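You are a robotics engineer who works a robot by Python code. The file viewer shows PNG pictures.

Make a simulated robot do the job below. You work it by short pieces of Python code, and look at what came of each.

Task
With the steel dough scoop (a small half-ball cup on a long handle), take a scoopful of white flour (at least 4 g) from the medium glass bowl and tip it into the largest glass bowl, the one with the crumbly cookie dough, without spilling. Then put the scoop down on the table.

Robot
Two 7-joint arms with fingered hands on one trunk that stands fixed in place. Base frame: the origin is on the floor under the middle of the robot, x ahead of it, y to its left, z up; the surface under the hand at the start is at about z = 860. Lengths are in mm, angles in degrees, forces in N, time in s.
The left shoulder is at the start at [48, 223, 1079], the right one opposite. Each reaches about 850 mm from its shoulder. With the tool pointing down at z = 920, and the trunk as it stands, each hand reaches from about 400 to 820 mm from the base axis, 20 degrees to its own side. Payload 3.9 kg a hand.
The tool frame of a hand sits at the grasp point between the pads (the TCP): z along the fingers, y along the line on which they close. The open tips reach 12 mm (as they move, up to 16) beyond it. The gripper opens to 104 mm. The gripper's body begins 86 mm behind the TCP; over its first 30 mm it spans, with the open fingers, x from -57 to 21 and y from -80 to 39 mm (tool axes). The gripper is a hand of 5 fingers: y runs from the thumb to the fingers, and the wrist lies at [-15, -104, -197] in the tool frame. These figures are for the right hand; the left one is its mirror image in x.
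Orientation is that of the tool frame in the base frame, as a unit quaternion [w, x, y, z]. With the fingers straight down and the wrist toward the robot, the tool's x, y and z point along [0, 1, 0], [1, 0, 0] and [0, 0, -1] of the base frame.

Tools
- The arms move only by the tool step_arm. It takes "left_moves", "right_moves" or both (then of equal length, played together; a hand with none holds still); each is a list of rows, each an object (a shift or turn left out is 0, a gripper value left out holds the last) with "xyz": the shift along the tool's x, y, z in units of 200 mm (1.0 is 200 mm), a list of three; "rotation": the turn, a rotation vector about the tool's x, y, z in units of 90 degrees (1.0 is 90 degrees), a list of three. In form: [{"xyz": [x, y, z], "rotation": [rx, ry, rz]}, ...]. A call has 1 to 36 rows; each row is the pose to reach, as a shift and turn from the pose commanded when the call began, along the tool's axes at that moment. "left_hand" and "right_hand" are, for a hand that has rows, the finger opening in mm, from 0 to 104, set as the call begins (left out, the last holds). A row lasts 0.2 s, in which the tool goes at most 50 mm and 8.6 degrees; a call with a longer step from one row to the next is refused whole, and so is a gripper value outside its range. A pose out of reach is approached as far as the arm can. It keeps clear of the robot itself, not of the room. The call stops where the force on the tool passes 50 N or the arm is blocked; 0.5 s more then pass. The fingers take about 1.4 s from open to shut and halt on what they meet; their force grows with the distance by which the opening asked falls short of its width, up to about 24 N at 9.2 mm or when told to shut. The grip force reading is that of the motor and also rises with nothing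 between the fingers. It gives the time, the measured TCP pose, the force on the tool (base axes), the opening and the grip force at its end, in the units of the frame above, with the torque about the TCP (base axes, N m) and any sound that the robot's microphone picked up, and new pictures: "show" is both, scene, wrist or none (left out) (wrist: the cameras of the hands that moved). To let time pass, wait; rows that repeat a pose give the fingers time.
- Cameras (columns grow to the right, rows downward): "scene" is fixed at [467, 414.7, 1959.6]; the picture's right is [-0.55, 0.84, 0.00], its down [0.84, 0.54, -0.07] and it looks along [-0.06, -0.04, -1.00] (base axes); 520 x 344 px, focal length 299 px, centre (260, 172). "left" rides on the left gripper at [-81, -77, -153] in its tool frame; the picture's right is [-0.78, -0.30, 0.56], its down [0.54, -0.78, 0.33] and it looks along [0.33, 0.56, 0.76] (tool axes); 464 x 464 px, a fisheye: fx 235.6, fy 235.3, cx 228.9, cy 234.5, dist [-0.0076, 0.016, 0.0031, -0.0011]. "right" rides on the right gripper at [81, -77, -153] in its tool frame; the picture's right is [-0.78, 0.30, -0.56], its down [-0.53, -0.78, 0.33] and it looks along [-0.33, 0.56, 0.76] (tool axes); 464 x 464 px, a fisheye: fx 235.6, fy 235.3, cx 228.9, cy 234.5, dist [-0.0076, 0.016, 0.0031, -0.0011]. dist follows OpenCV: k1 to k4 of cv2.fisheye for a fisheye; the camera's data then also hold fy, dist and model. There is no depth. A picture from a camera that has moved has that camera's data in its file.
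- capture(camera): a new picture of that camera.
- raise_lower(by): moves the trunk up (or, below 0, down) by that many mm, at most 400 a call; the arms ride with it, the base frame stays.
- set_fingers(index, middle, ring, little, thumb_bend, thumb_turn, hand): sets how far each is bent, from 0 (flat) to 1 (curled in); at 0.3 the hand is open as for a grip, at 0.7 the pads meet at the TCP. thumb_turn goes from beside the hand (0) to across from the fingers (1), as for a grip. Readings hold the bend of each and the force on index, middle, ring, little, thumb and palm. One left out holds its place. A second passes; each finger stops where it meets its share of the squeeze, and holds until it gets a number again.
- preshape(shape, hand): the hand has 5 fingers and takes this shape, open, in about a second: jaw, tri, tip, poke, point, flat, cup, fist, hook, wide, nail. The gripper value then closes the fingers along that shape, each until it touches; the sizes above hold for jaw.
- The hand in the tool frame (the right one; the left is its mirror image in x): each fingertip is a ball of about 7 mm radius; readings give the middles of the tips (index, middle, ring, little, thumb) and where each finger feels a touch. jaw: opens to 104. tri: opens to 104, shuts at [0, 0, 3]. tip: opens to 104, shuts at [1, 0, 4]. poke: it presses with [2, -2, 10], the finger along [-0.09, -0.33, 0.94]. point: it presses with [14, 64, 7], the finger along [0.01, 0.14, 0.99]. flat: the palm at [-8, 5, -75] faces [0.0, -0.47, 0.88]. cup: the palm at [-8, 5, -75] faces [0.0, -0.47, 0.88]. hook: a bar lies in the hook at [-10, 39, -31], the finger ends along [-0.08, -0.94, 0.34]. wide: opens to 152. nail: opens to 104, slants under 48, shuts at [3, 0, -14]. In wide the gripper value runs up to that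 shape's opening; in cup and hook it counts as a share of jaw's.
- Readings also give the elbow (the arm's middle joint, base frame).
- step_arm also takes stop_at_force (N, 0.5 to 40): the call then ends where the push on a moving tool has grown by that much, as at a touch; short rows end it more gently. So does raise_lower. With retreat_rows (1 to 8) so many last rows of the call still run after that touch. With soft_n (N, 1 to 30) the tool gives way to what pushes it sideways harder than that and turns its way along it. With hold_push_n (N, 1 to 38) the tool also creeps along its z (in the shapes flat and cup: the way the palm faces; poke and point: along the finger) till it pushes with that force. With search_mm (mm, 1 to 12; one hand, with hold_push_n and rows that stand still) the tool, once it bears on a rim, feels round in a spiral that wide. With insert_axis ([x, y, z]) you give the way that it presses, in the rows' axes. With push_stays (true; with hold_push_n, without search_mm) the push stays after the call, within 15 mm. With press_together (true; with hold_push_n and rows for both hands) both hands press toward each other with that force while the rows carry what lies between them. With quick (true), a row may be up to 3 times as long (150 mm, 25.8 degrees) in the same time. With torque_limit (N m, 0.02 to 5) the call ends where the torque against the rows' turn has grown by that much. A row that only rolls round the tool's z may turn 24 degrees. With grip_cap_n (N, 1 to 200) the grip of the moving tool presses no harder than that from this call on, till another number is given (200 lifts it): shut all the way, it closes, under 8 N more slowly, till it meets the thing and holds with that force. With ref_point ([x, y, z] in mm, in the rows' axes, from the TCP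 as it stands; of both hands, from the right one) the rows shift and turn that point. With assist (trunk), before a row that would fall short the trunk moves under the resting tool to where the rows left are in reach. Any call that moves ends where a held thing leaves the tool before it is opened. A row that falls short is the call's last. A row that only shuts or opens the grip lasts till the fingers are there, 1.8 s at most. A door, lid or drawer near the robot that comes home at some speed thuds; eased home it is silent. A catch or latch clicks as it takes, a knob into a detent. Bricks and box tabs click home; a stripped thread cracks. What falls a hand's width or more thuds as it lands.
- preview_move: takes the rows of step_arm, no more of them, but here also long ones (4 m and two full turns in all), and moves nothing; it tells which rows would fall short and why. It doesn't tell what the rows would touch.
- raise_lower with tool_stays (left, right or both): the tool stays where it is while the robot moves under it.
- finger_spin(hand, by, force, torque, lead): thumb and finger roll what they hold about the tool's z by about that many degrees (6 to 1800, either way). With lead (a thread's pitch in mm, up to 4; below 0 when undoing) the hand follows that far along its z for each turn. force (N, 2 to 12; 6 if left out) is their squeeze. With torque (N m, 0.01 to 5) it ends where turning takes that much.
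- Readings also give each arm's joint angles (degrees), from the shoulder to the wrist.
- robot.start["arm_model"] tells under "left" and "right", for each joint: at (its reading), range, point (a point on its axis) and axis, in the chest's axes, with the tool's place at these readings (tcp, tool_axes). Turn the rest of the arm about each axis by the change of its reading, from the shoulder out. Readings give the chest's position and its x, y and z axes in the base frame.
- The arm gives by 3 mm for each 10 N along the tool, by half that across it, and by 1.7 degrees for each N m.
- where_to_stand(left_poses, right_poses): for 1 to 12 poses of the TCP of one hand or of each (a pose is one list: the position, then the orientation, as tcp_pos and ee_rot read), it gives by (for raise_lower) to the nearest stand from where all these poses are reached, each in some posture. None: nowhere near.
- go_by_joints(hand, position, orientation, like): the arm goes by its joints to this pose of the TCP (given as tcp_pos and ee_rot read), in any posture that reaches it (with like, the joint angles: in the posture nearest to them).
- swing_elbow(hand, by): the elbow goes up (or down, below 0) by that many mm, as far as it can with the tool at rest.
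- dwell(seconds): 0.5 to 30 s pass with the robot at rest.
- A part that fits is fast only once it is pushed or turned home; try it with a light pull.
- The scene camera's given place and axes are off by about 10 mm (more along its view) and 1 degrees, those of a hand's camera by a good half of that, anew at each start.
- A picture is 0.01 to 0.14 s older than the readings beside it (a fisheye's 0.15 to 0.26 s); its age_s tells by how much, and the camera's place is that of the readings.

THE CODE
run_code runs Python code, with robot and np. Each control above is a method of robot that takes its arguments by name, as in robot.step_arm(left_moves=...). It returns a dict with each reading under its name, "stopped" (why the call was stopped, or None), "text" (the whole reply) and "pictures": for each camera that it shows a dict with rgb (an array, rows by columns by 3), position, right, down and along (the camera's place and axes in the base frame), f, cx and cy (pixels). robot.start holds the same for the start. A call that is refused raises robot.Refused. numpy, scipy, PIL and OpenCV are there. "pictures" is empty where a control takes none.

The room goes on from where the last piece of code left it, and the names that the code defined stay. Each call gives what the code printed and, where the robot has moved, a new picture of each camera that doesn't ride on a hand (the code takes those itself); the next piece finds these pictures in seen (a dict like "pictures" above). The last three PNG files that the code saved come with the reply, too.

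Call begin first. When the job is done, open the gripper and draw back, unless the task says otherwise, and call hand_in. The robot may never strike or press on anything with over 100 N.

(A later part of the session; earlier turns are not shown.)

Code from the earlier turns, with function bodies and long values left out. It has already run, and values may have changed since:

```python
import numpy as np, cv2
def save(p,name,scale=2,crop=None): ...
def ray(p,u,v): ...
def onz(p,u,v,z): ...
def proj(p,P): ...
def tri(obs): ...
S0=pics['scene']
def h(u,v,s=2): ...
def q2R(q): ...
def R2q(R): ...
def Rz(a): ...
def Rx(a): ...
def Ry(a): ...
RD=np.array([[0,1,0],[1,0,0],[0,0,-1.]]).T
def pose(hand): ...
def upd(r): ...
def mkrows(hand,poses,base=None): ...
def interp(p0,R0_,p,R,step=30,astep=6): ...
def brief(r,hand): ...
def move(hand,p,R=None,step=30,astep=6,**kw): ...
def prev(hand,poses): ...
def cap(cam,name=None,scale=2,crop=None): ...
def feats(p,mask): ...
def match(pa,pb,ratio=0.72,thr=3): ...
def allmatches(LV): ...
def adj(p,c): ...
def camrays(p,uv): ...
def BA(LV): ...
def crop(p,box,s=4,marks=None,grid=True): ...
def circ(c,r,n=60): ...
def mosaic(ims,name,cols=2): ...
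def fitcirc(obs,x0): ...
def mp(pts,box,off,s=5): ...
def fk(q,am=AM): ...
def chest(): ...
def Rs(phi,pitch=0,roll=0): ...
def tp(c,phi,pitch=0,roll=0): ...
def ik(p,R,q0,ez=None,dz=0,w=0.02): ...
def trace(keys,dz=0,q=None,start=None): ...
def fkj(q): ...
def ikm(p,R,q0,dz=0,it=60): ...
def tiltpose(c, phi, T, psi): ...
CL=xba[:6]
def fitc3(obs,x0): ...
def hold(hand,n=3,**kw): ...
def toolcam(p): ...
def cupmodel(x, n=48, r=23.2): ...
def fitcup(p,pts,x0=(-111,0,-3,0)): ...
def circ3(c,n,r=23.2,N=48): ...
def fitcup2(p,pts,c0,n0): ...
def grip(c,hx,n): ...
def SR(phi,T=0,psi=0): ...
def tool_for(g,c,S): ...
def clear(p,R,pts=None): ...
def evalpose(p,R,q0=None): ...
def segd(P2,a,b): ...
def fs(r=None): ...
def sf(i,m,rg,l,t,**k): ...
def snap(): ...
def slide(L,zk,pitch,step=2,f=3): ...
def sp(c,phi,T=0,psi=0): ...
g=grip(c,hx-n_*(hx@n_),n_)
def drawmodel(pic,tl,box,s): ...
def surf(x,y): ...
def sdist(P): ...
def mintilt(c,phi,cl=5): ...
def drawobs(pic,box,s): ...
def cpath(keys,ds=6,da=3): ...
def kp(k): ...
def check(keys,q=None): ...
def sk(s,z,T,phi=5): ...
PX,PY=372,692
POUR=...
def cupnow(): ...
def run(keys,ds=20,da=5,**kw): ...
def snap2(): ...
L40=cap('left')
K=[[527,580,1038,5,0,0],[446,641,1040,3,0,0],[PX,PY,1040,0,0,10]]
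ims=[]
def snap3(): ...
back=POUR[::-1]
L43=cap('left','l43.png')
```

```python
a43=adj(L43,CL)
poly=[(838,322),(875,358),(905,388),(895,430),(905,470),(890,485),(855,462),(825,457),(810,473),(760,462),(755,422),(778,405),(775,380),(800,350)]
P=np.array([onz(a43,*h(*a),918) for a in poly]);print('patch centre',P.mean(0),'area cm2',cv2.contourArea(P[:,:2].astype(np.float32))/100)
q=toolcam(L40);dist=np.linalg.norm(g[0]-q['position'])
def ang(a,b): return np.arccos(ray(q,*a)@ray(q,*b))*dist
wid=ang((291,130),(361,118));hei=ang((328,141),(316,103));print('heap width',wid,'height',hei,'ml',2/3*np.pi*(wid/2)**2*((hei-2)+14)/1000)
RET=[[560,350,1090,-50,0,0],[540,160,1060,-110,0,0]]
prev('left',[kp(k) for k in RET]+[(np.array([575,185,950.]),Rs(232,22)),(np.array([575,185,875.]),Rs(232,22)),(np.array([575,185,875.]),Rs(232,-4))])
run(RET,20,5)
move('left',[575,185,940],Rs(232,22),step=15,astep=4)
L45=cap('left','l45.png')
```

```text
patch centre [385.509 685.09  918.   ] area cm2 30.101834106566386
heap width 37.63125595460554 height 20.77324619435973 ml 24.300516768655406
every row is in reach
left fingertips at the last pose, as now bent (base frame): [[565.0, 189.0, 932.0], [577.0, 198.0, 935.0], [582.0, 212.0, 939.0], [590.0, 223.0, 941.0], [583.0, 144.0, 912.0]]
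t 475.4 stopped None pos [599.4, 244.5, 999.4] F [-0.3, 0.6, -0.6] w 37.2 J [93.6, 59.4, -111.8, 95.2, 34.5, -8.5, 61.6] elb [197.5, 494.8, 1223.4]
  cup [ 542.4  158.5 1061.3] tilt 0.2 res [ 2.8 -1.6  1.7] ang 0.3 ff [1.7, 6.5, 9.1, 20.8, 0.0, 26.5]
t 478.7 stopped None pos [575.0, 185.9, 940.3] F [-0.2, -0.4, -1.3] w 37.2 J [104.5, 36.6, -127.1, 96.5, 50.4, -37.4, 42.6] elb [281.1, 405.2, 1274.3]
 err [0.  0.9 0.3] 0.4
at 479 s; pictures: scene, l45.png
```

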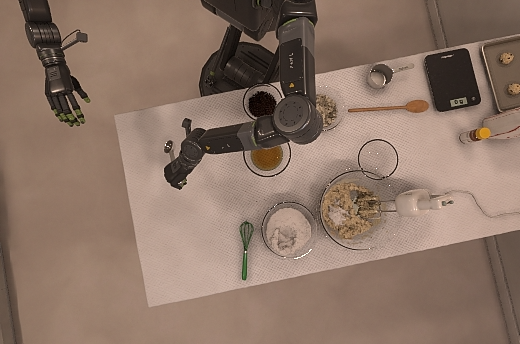

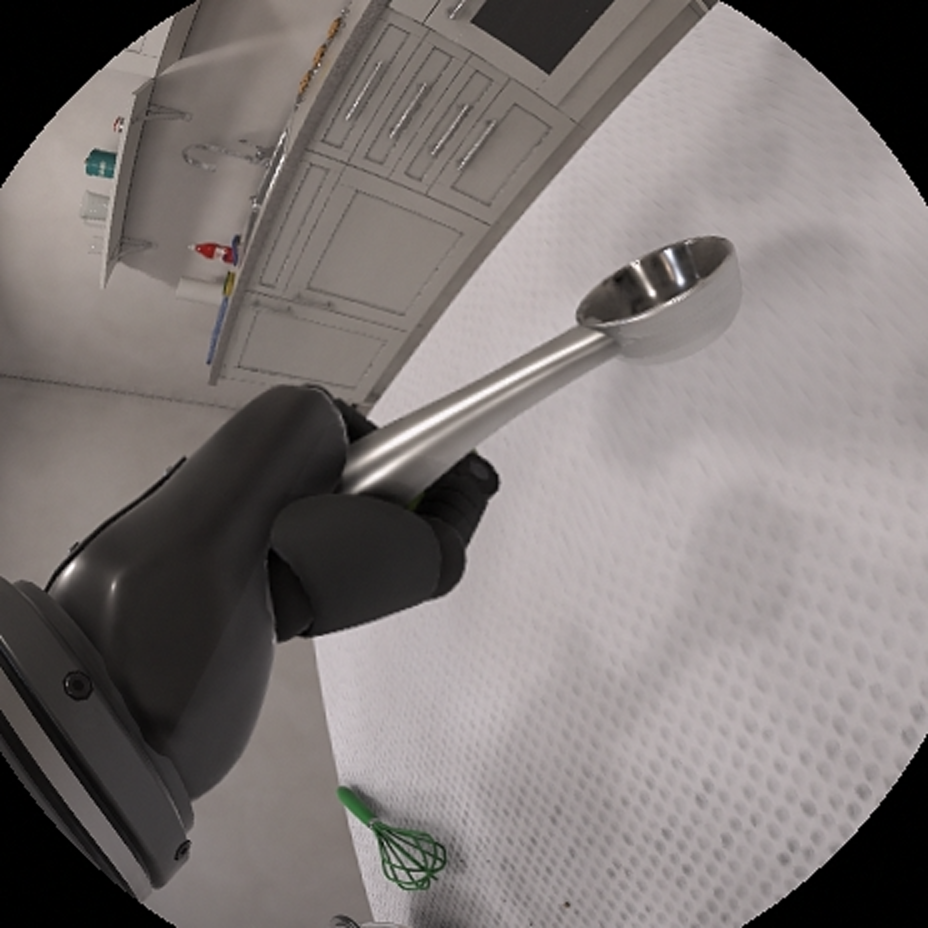

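```python
upd(robot.set_fingers(thumb_bend=0.6,thumb_turn=0.75,hand='left'))
r=upd(robot.set_fingers(thumb_bend=0.5,thumb_turn=1,hand='left'));r=upd(robot.dwell(seconds=1));fs(r)
move('left',[575,185,892],Rs(232,24),step=10)
r=move('left',[575,185,871],Rs(232,24),step=2,stop_at_force=2);fs(r);print(cupnow())
cap('left','l46.png');
```

```text
w 43.6 bend [0.97, 1.0, 1.0, 0.99, 0.44, 1.0] ff [1.6, 8.4, 13.0, 23.7, 0.0, 36.2] F [-0.2, 0.2, -1.9]
  tips [[-3.7, -10.8, -52.8], [9.7, -6.3, -58.4], [24.5, -11.5, -62.5], [36.8, -11.8, -64.5], [-1.2, -30.8, 2.2]]
  touch [[-9.7, 18.0, -63.0], [10.0, -5.5, -61.0], [24.4, -9.3, -65.3], [36.9, -9.9, -67.0], None]
t 483.2 stopped None pos [574.0, 185.0, 890.7] F [0.0, 0.0, -1.0] w 43.6 J [96.4, 35.9, -125.1, 94.4, 39.2, -38.1, 48.0] elb [287.7, 402.9, 1238.9]
 err [-1.   0.  -1.3] 0.4
t 485.8 stopped stopped in row 10 (left hand): the force on the tool changed by as much as was asked; the commanded pose now lies on the row's line, as far along as the tool got pos [573.3, 185.7, 877.1] F [-0.1, 0.6, -0.4] w 46.1 J [94.3, 35.2, -124.7, 92.7, 38.4, -37.6, 48.1] elb [292.1, 396.2, 1229.5]
 err [-1.7  0.7  6.1] 0.6
  w 46.1 bend [0.97, 0.99, 0.99, 0.99, 0.42, 1.0] ff [2.1, 4.8, 9.8, 25.4, 0.0, 29.0] F [-0.1, 0.6, -0.4]
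  tips [[-3.7, -10.8, -52.8], [8.8, -7.6, -57.1], [25.0, -10.1, -61.0], [35.1, -11.5, -64.7], [-0.1, -35.2, 3.3]]
  touch [[-10.9, 18.0, -63.0], [8.8, -4.0, -60.2], [24.8, -6.1, -64.1], [34.2, -10.2, -66.8], None]
(array([512.413,  82.241, 885.593]), np.float64(39.05221641144412))
at 486 s; pictures: scene, l46.png
```

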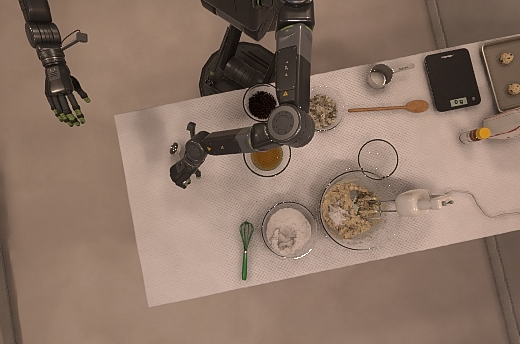

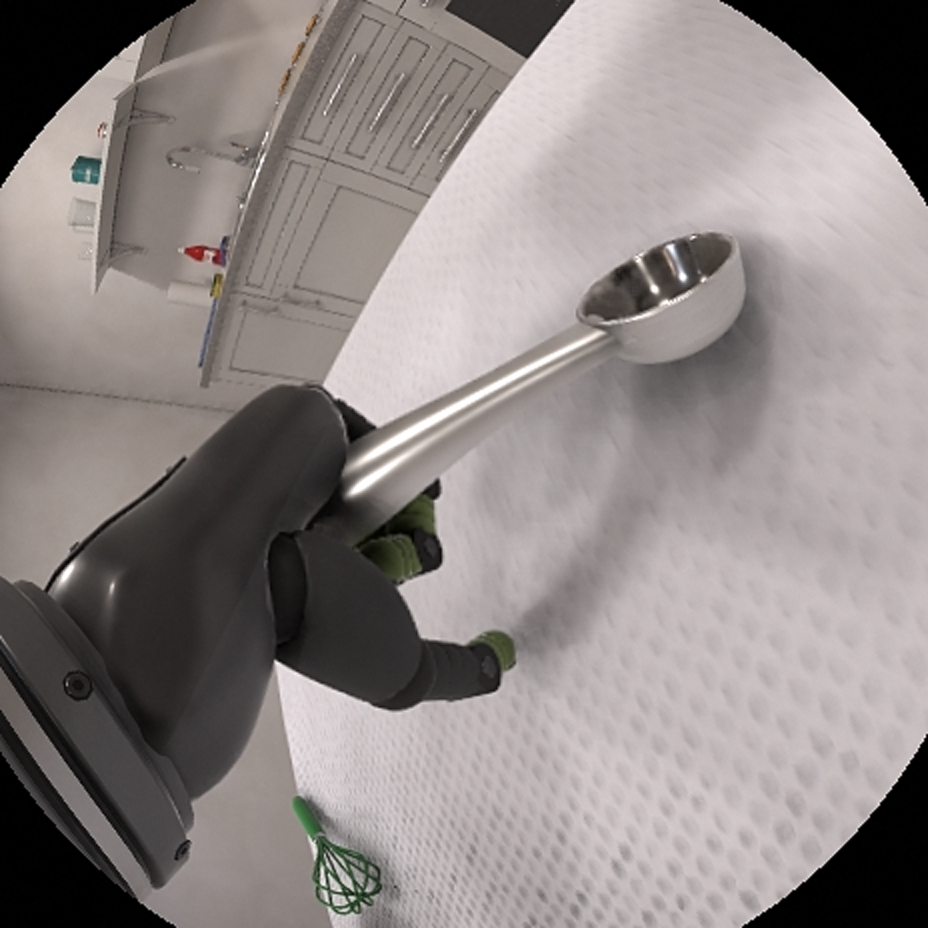

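```python
ims=[]
sf(0.9,0.9,0.9,0.9,0.52)
move('left',[574,185,877.5],Rs(232,18),step=3,astep=2)
sf(0.85,0.85,0.85,0.84,0.55)
sf(0.81,0.81,0.81,0.79,0.6)
move('left',[574,185,878],Rs(232,11),step=3,astep=2)
sf(0.77,0.77,0.76,0.72,0.63)
sf(0.73,0.73,0.72,0.6,0.65)
mosaic(ims,'m32.png',3)
```

```text
(0.9, 0.9, 0.9, 0.9, 0.52) None
  w 30.2 bend [0.91, 0.91, 0.91, 0.9, 0.44, 1.0] ff [0.0, 0.0, 0.0, 0.0, 0.0, 0.1] F [0.4, 0.2, -0.9]
  tips [[-4.1, -17.8, -40.2], [8.9, -12.5, -41.0], [24.7, -14.7, -47.2], [34.6, -15.3, -49.7], [-0.4, -31.5, 3.1]]
  touch None
t 488.3 stopped None pos [575.0, 183.2, 876.0] F [0.2, -0.4, -1.2] w 29.7 J [95.3, 35.6, -125.5, 90.4, 46.4, -32.1, 44.1] elb [289.4, 399.6, 1234.1]
 err [ 1.  -1.8 -1.5] 0.4
(0.85, 0.85, 0.85, 0.84, 0.55) None
  w 17.1 bend [0.85, 0.85, 0.85, 0.85, 0.44, 1.0] ff [0.0, 0.0, 0.1, 0.3, 0.1, 0.0] F [0.2, 0.4, -1.0]
  tips [[-4.6, -16.1, -26.6], [9.1, -12.9, -27.6], [24.2, -16.0, -30.8], [34.1, -12.7, -37.3], [-0.4, -28.5, 3.2]]
  touch None
(0.81, 0.81, 0.81, 0.79, 0.6) None
  w 6.4 bend [0.81, 0.81, 0.81, 0.79, 0.62, 1.0] ff [0.0, 0.0, 0.1, 0.0, 0.1, 0.0] F [-0.4, -0.3, -0.1]
  tips [[-4.9, -13.1, -16.1], [9.3, -11.2, -18.8], [25.4, -11.1, -21.8], [36.7, -7.3, -26.2], [-0.2, -21.3, 2.8]]
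  touch None
t 491.7 stopped None pos [574.0, 187.4, 877.3] F [0.4, -0.4, -0.7] w 6.4 J [93.5, 38.1, -122.4, 87.0, 61.7, -27.1, 30.5] elb [280.4, 413.4, 1228.8]
 err [ 0.   2.4 -0.7] 0.2
(0.77, 0.77, 0.76, 0.72, 0.63) None
  w 1.9 bend [0.76, 0.77, 0.76, 0.72, 0.68, 1.0] ff [0.5, 0.0, 0.1, 0.0, 0.4, 0.0] F [0.4, 0.2, -0.5]
  tips [[-4.7, -5.9, -5.2], [10.7, -6.0, -8.8], [26.0, -6.0, -10.9], [40.3, 5.3, -13.9], [1.0, -18.7, 3.9]]
  touch [[-9.2, 6.6, -23.6], None, None, None, [-0.4, -19.1, -26.4]]
(0.73, 0.73, 0.72, 0.6, 0.65) None
  w 6.5 bend [0.74, 0.73, 0.72, 0.6, 0.62, 1.0] ff [1.2, 0.1, 0.0, 0.0, 0.8, 0.0] F [0.3, -0.5, 0.2]
  tips [[-6.9, -2.7, -1.5], [10.1, 0.4, -0.5], [27.0, 2.4, -2.8], [43.1, 22.9, -12.3], [1.2, -22.8, 3.4]]
  touch [[-8.7, 5.0, -16.4], None, None, None, [1.4, -20.0, -20.1]]
at 494 s; pictures: scene, m32.png
```

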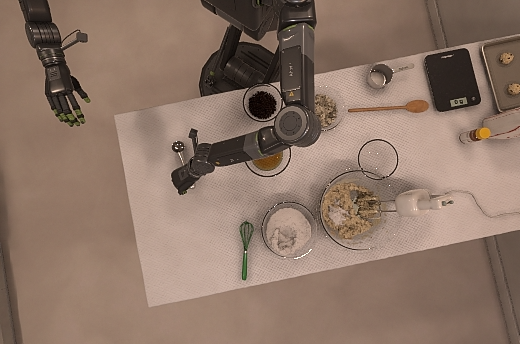

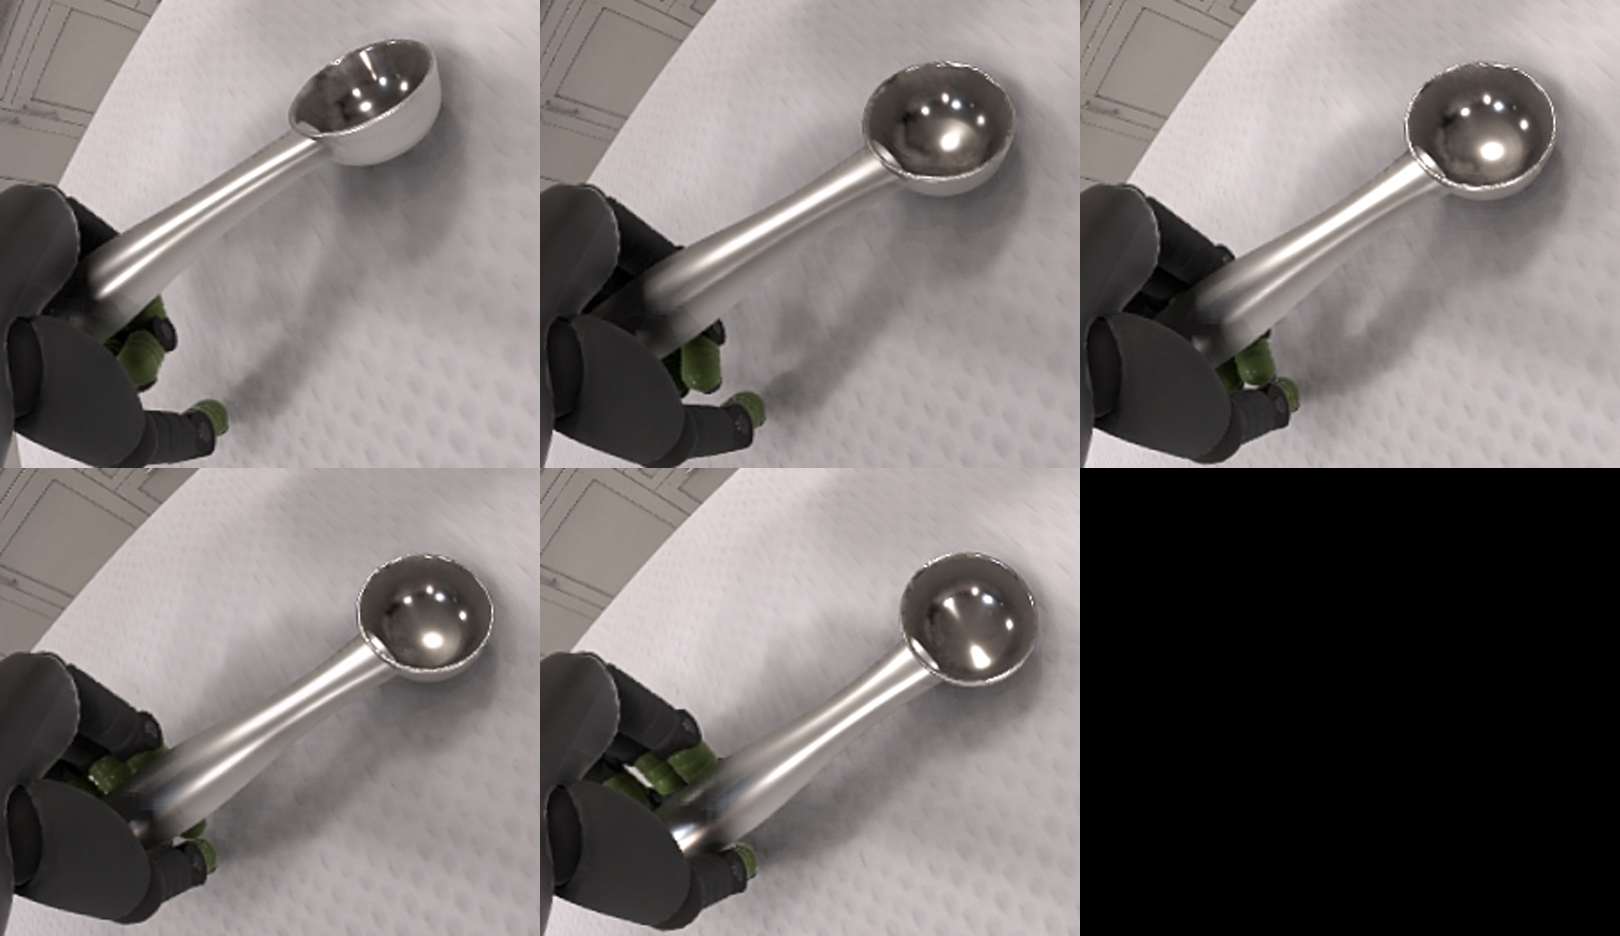

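```python
ims=[]
move('left',[574,186,877.5],Rs(232,3),step=3,astep=2)
sf(0.7,0.7,0.68,0.5,0.65)
sf(0.67,0.67,0.65,0.45,0.64)
sf(0.63,0.63,0.62,0.4,0.62)
sf(0.58,0.58,0.57,0.4,0.58)
sf(0.5,0.5,0.5,0.4,0.5)
r=hold('left',5,left_hand=85);upd(robot.dwell(seconds=3));ims.append(crop(cap('left'),(130,90,430,350),1.8,grid=False))
mosaic(ims,'m33.png',3)
```

```text
t 495.7 stopped None pos [573.4, 184.6, 877.1] F [-0.7, 0.1, 0.8] w 8.2 J [91.3, 39.2, -118.8, 82.1, 84.4, -25.2, 10.5] elb [278.2, 415.3, 1216.6]
 err [-0.6 -1.4 -0.4] 0.3
(0.7, 0.7, 0.68, 0.5, 0.65) None
  w 20.7 bend [0.68, 0.69, 0.68, 0.5, 0.57, 1.0] ff [3.1, 1.4, 0.1, 0.1, 4.4, 0.1] F [0.8, -0.1, 0.3]
  tips [[-11.7, 6.8, 4.5], [11.3, 8.7, 4.1], [28.3, 10.5, 0.0], [43.5, 36.7, -11.5], [1.9, -26.4, 3.7]]
  touch [[-11.7, 3.0, -1.4], [10.8, 2.0, 2.5], None, None, [2.5, -21.9, -0.6]]
(0.67, 0.67, 0.65, 0.45, 0.64) None
  w 10.9 bend [0.62, 0.67, 0.64, 0.46, 0.62, 1.0] ff [2.8, 0.0, 0.7, 0.2, 3.5, 0.0] F [0.1, 0.2, -0.7]
  tips [[-14.5, 11.6, 5.8], [10.0, 10.5, 4.6], [26.1, 13.8, -0.1], [41.7, 38.6, -10.8], [-2.1, -9.8, 1.9]]
  touch [[-12.6, 13.4, -11.7], None, [28.7, 16.7, -8.7], None, [-3.1, -8.4, -8.0]]
(0.63, 0.63, 0.62, 0.4, 0.62) None
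  w 23.1 bend [0.6, 0.61, 0.62, 0.43, 0.61, 1.0] ff [3.6, 3.5, 0.0, 0.0, 7.3, 0.1] F [-0.9, -1.1, 0.7]
  tips [[-5.7, 18.5, 4.2], [11.2, 19.1, 4.9], [27.4, 17.6, 0.3], [40.7, 44.6, -12.6], [-2.0, -18.0, 3.0]]
  touch [[-5.4, 14.7, 4.5], [10.0, 13.9, 4.0], None, None, [-0.6, -13.1, 4.1]]
(0.58, 0.58, 0.57, 0.4, 0.58) None
  w 34.3 bend [0.57, 0.57, 0.56, 0.43, 0.56, 1.0] ff [0.0, 0.1, 0.0, 0.0, 0.0, 0.1] F [0.4, -0.5, 0.4]
  tips [[-5.8, 24.5, 3.8], [10.2, 23.7, 3.9], [27.0, 26.1, 0.1], [40.7, 44.6, -12.6], [0.4, -25.0, 3.4]]
  touch None
(0.5, 0.5, 0.5, 0.4, 0.5) None
  w 51.8 bend [0.5, 0.5, 0.5, 0.43, 0.51, 1.0] ff [0.0, 0.0, 0.0, 0.1, 0.0, 0.0] F [-0.1, 0.4, -0.8]
  tips [[-6.5, 33.3, 4.0], [10.4, 33.4, 4.2], [25.9, 34.3, 0.6], [40.7, 44.6, -12.6], [0.0, -33.6, 3.5]]
  touch None
at 506 s; pictures: scene, m33.png
```

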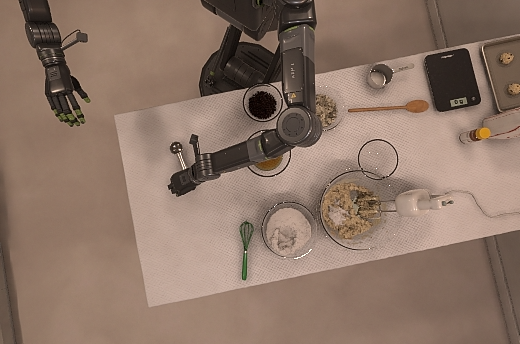

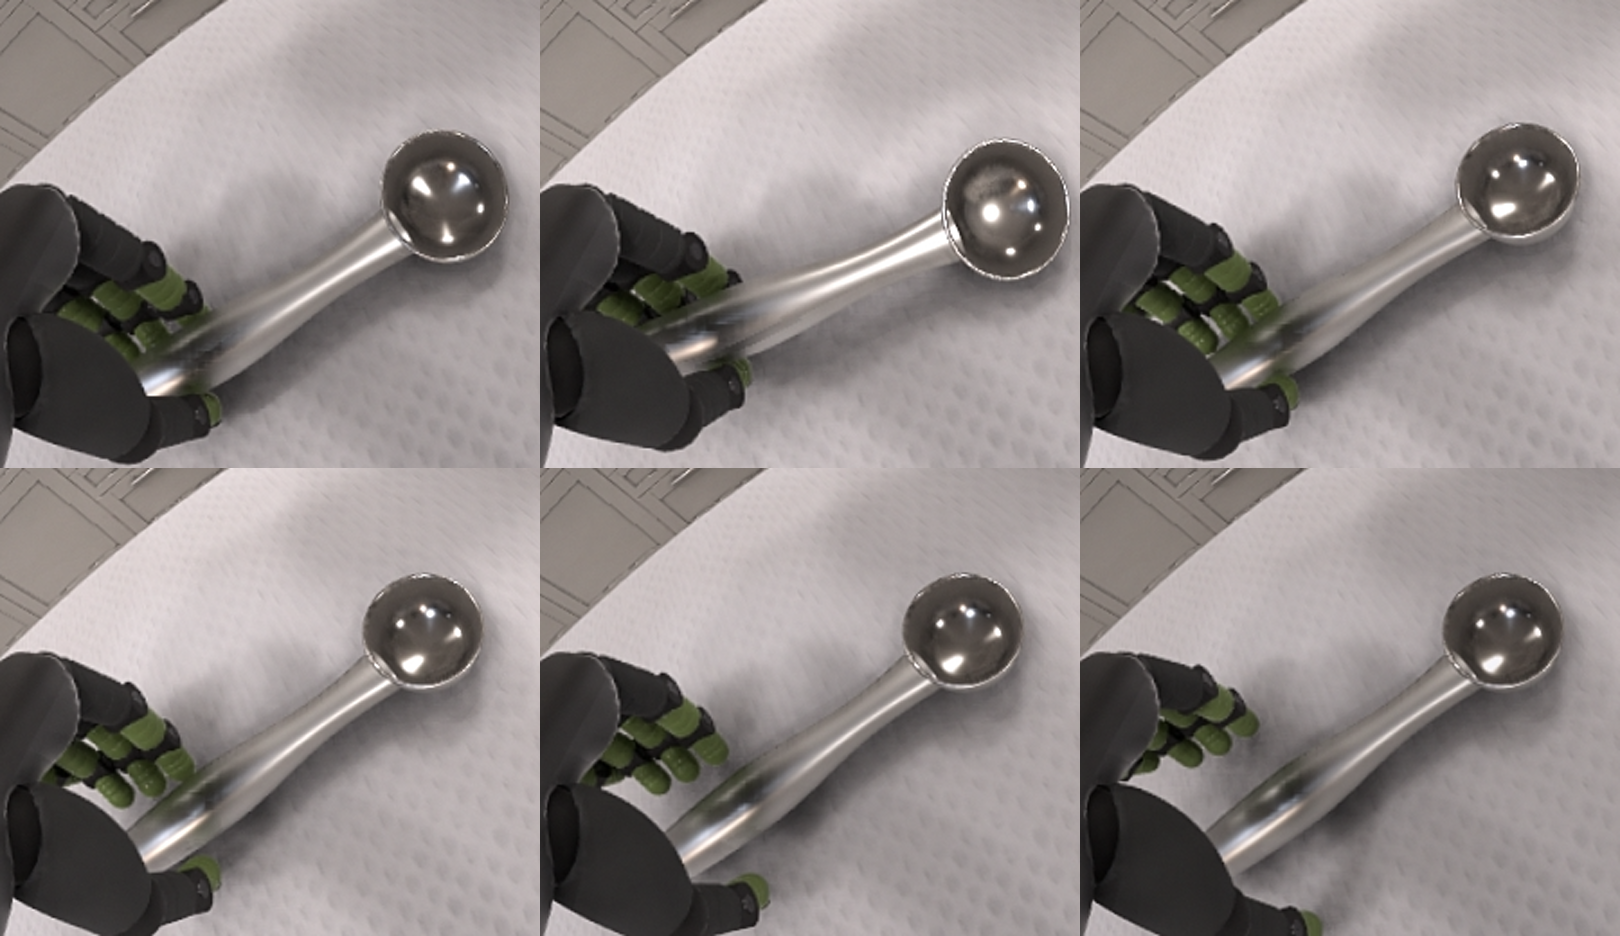

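```python
move('left',[574,186,960],Rs(232,3),step=15)
move('left',[520,280,1130],Rz(0)@RD,left_hand=104)
prev('left',[([480,620,1130],Rz(20)@RD)])
move('left',[480,620,1130],Rz(20)@RD)
L47=cap('left');save(L47,'l47.png',3,(120,220,464,464))
move('left',[440,380,1160],RD)
upd(robot.dwell(seconds=3))
s3=cap('scene')
mosaic([crop(S0,(100,30,520,320),2.3,grid=False),crop(s3,(100,30,520,320),2.3,grid=False)],'m34.png')
```

```text
t 507.8 stopped None pos [574.1, 186.8, 959.9] F [1.0, 0.0, 0.6] w 84.1 J [98.4, 42.5, -114.4, 86.7, 88.8, -34.8, 8.0] elb [264.8, 432.2, 1255.1]
 err [ 0.1  0.8 -0.1] 0.2
t 509.7 stopped None pos [518.8, 281.0, 1131.3] F [-0.4, -0.1, -0.5] w 98.5 J [123.1, 57.2, -113.7, 104.0, 80.0, -64.2, 49.8] elb [182.5, 490.3, 1323.3]
 err [-1.2  1.   1.3] 0.3
every row is in reach
left fingertips at the last pose, as now bent (base frame): [[538.0, 633.0, 1125.0], [534.0, 650.0, 1124.0], [530.0, 665.0, 1128.0], [521.0, 679.0, 1147.0], [427.0, 599.0, 1126.0]]
t 513.4 stopped None pos [482.8, 618.5, 1129.7] F [-0.4, -0.1, 0.0] w 98.5 J [124.5, 78.4, -113.6, 72.4, 84.8, -65.1, 13.6] elb [85.4, 540.5, 1268.6]
 err [ 2.8 -1.5 -0.3] 0.4
t 516.4 stopped None pos [439.5, 378.1, 1158.1] F [-0.3, -0.4, 0.9] w 98.5 J [127.6, 78.4, -107.4, 111.8, 83.6, -74.3, 34.7] elb [83.5, 542.9, 1275.3]
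 err [-0.5 -1.9 -1.9] 0.6
at 519 s; pictures: scene, l47.png, m34.png
```

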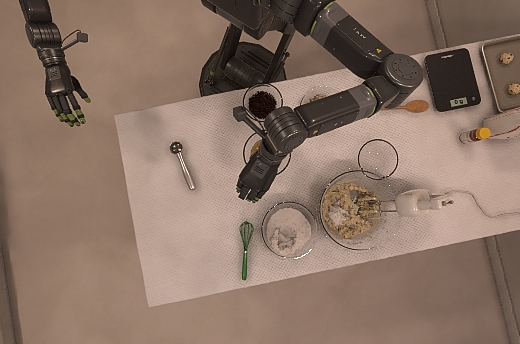

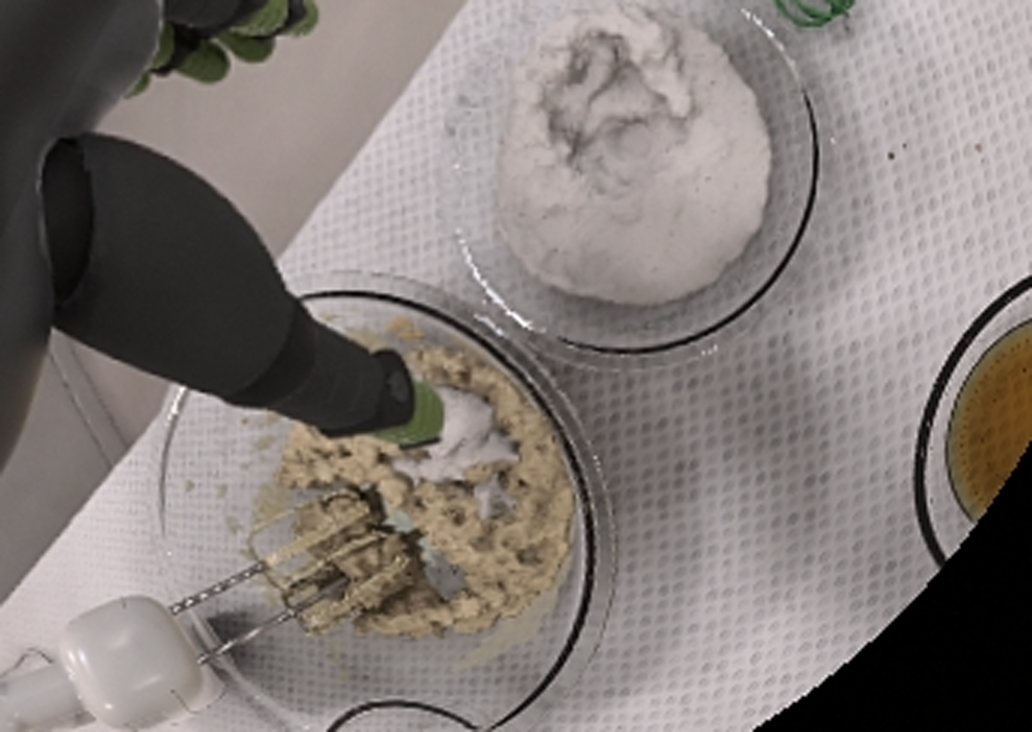

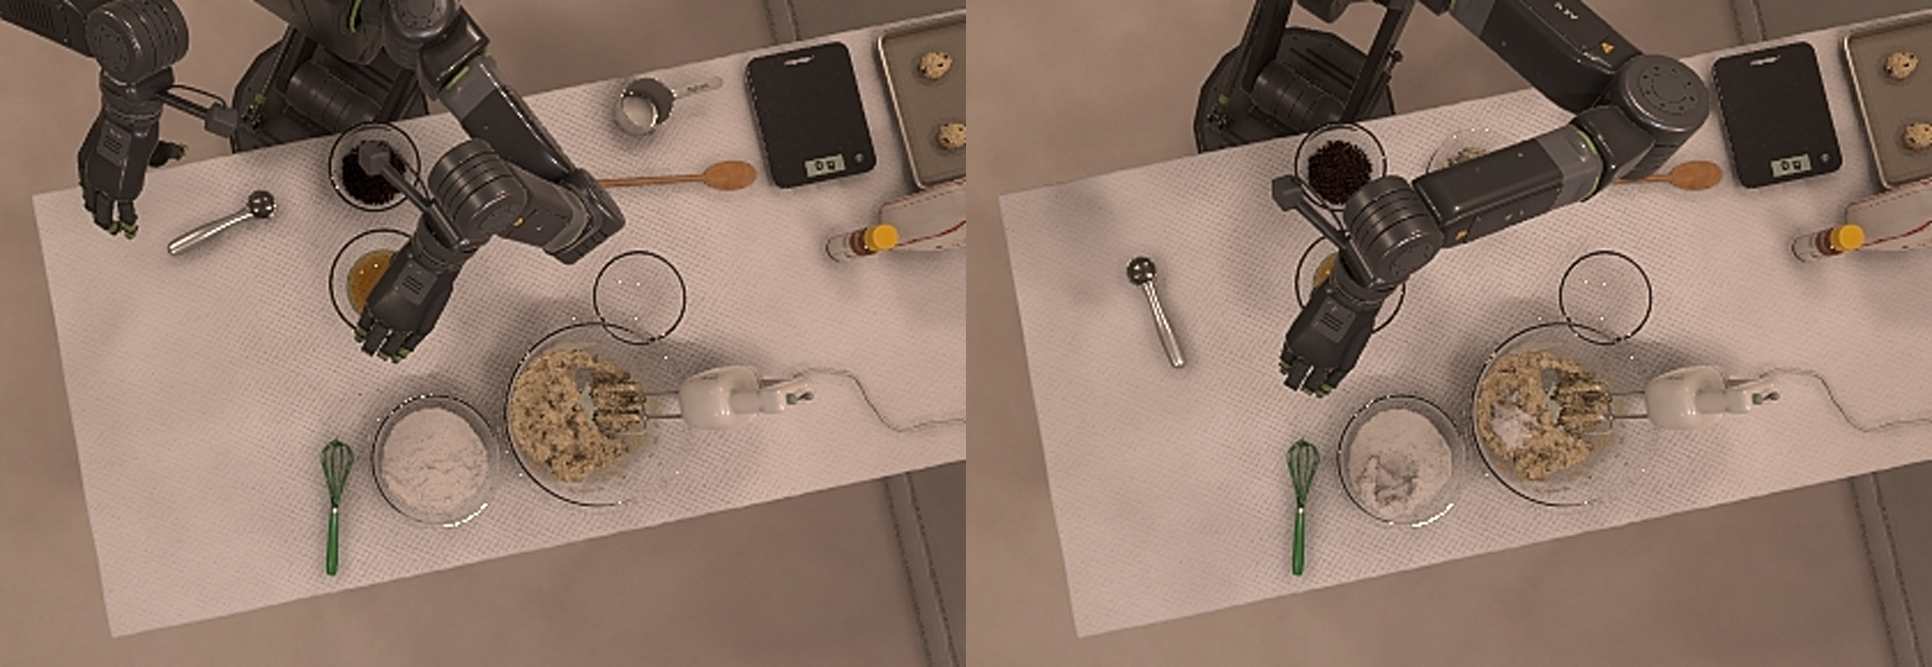

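Request:
hand_in()

```text
Handed in.
```

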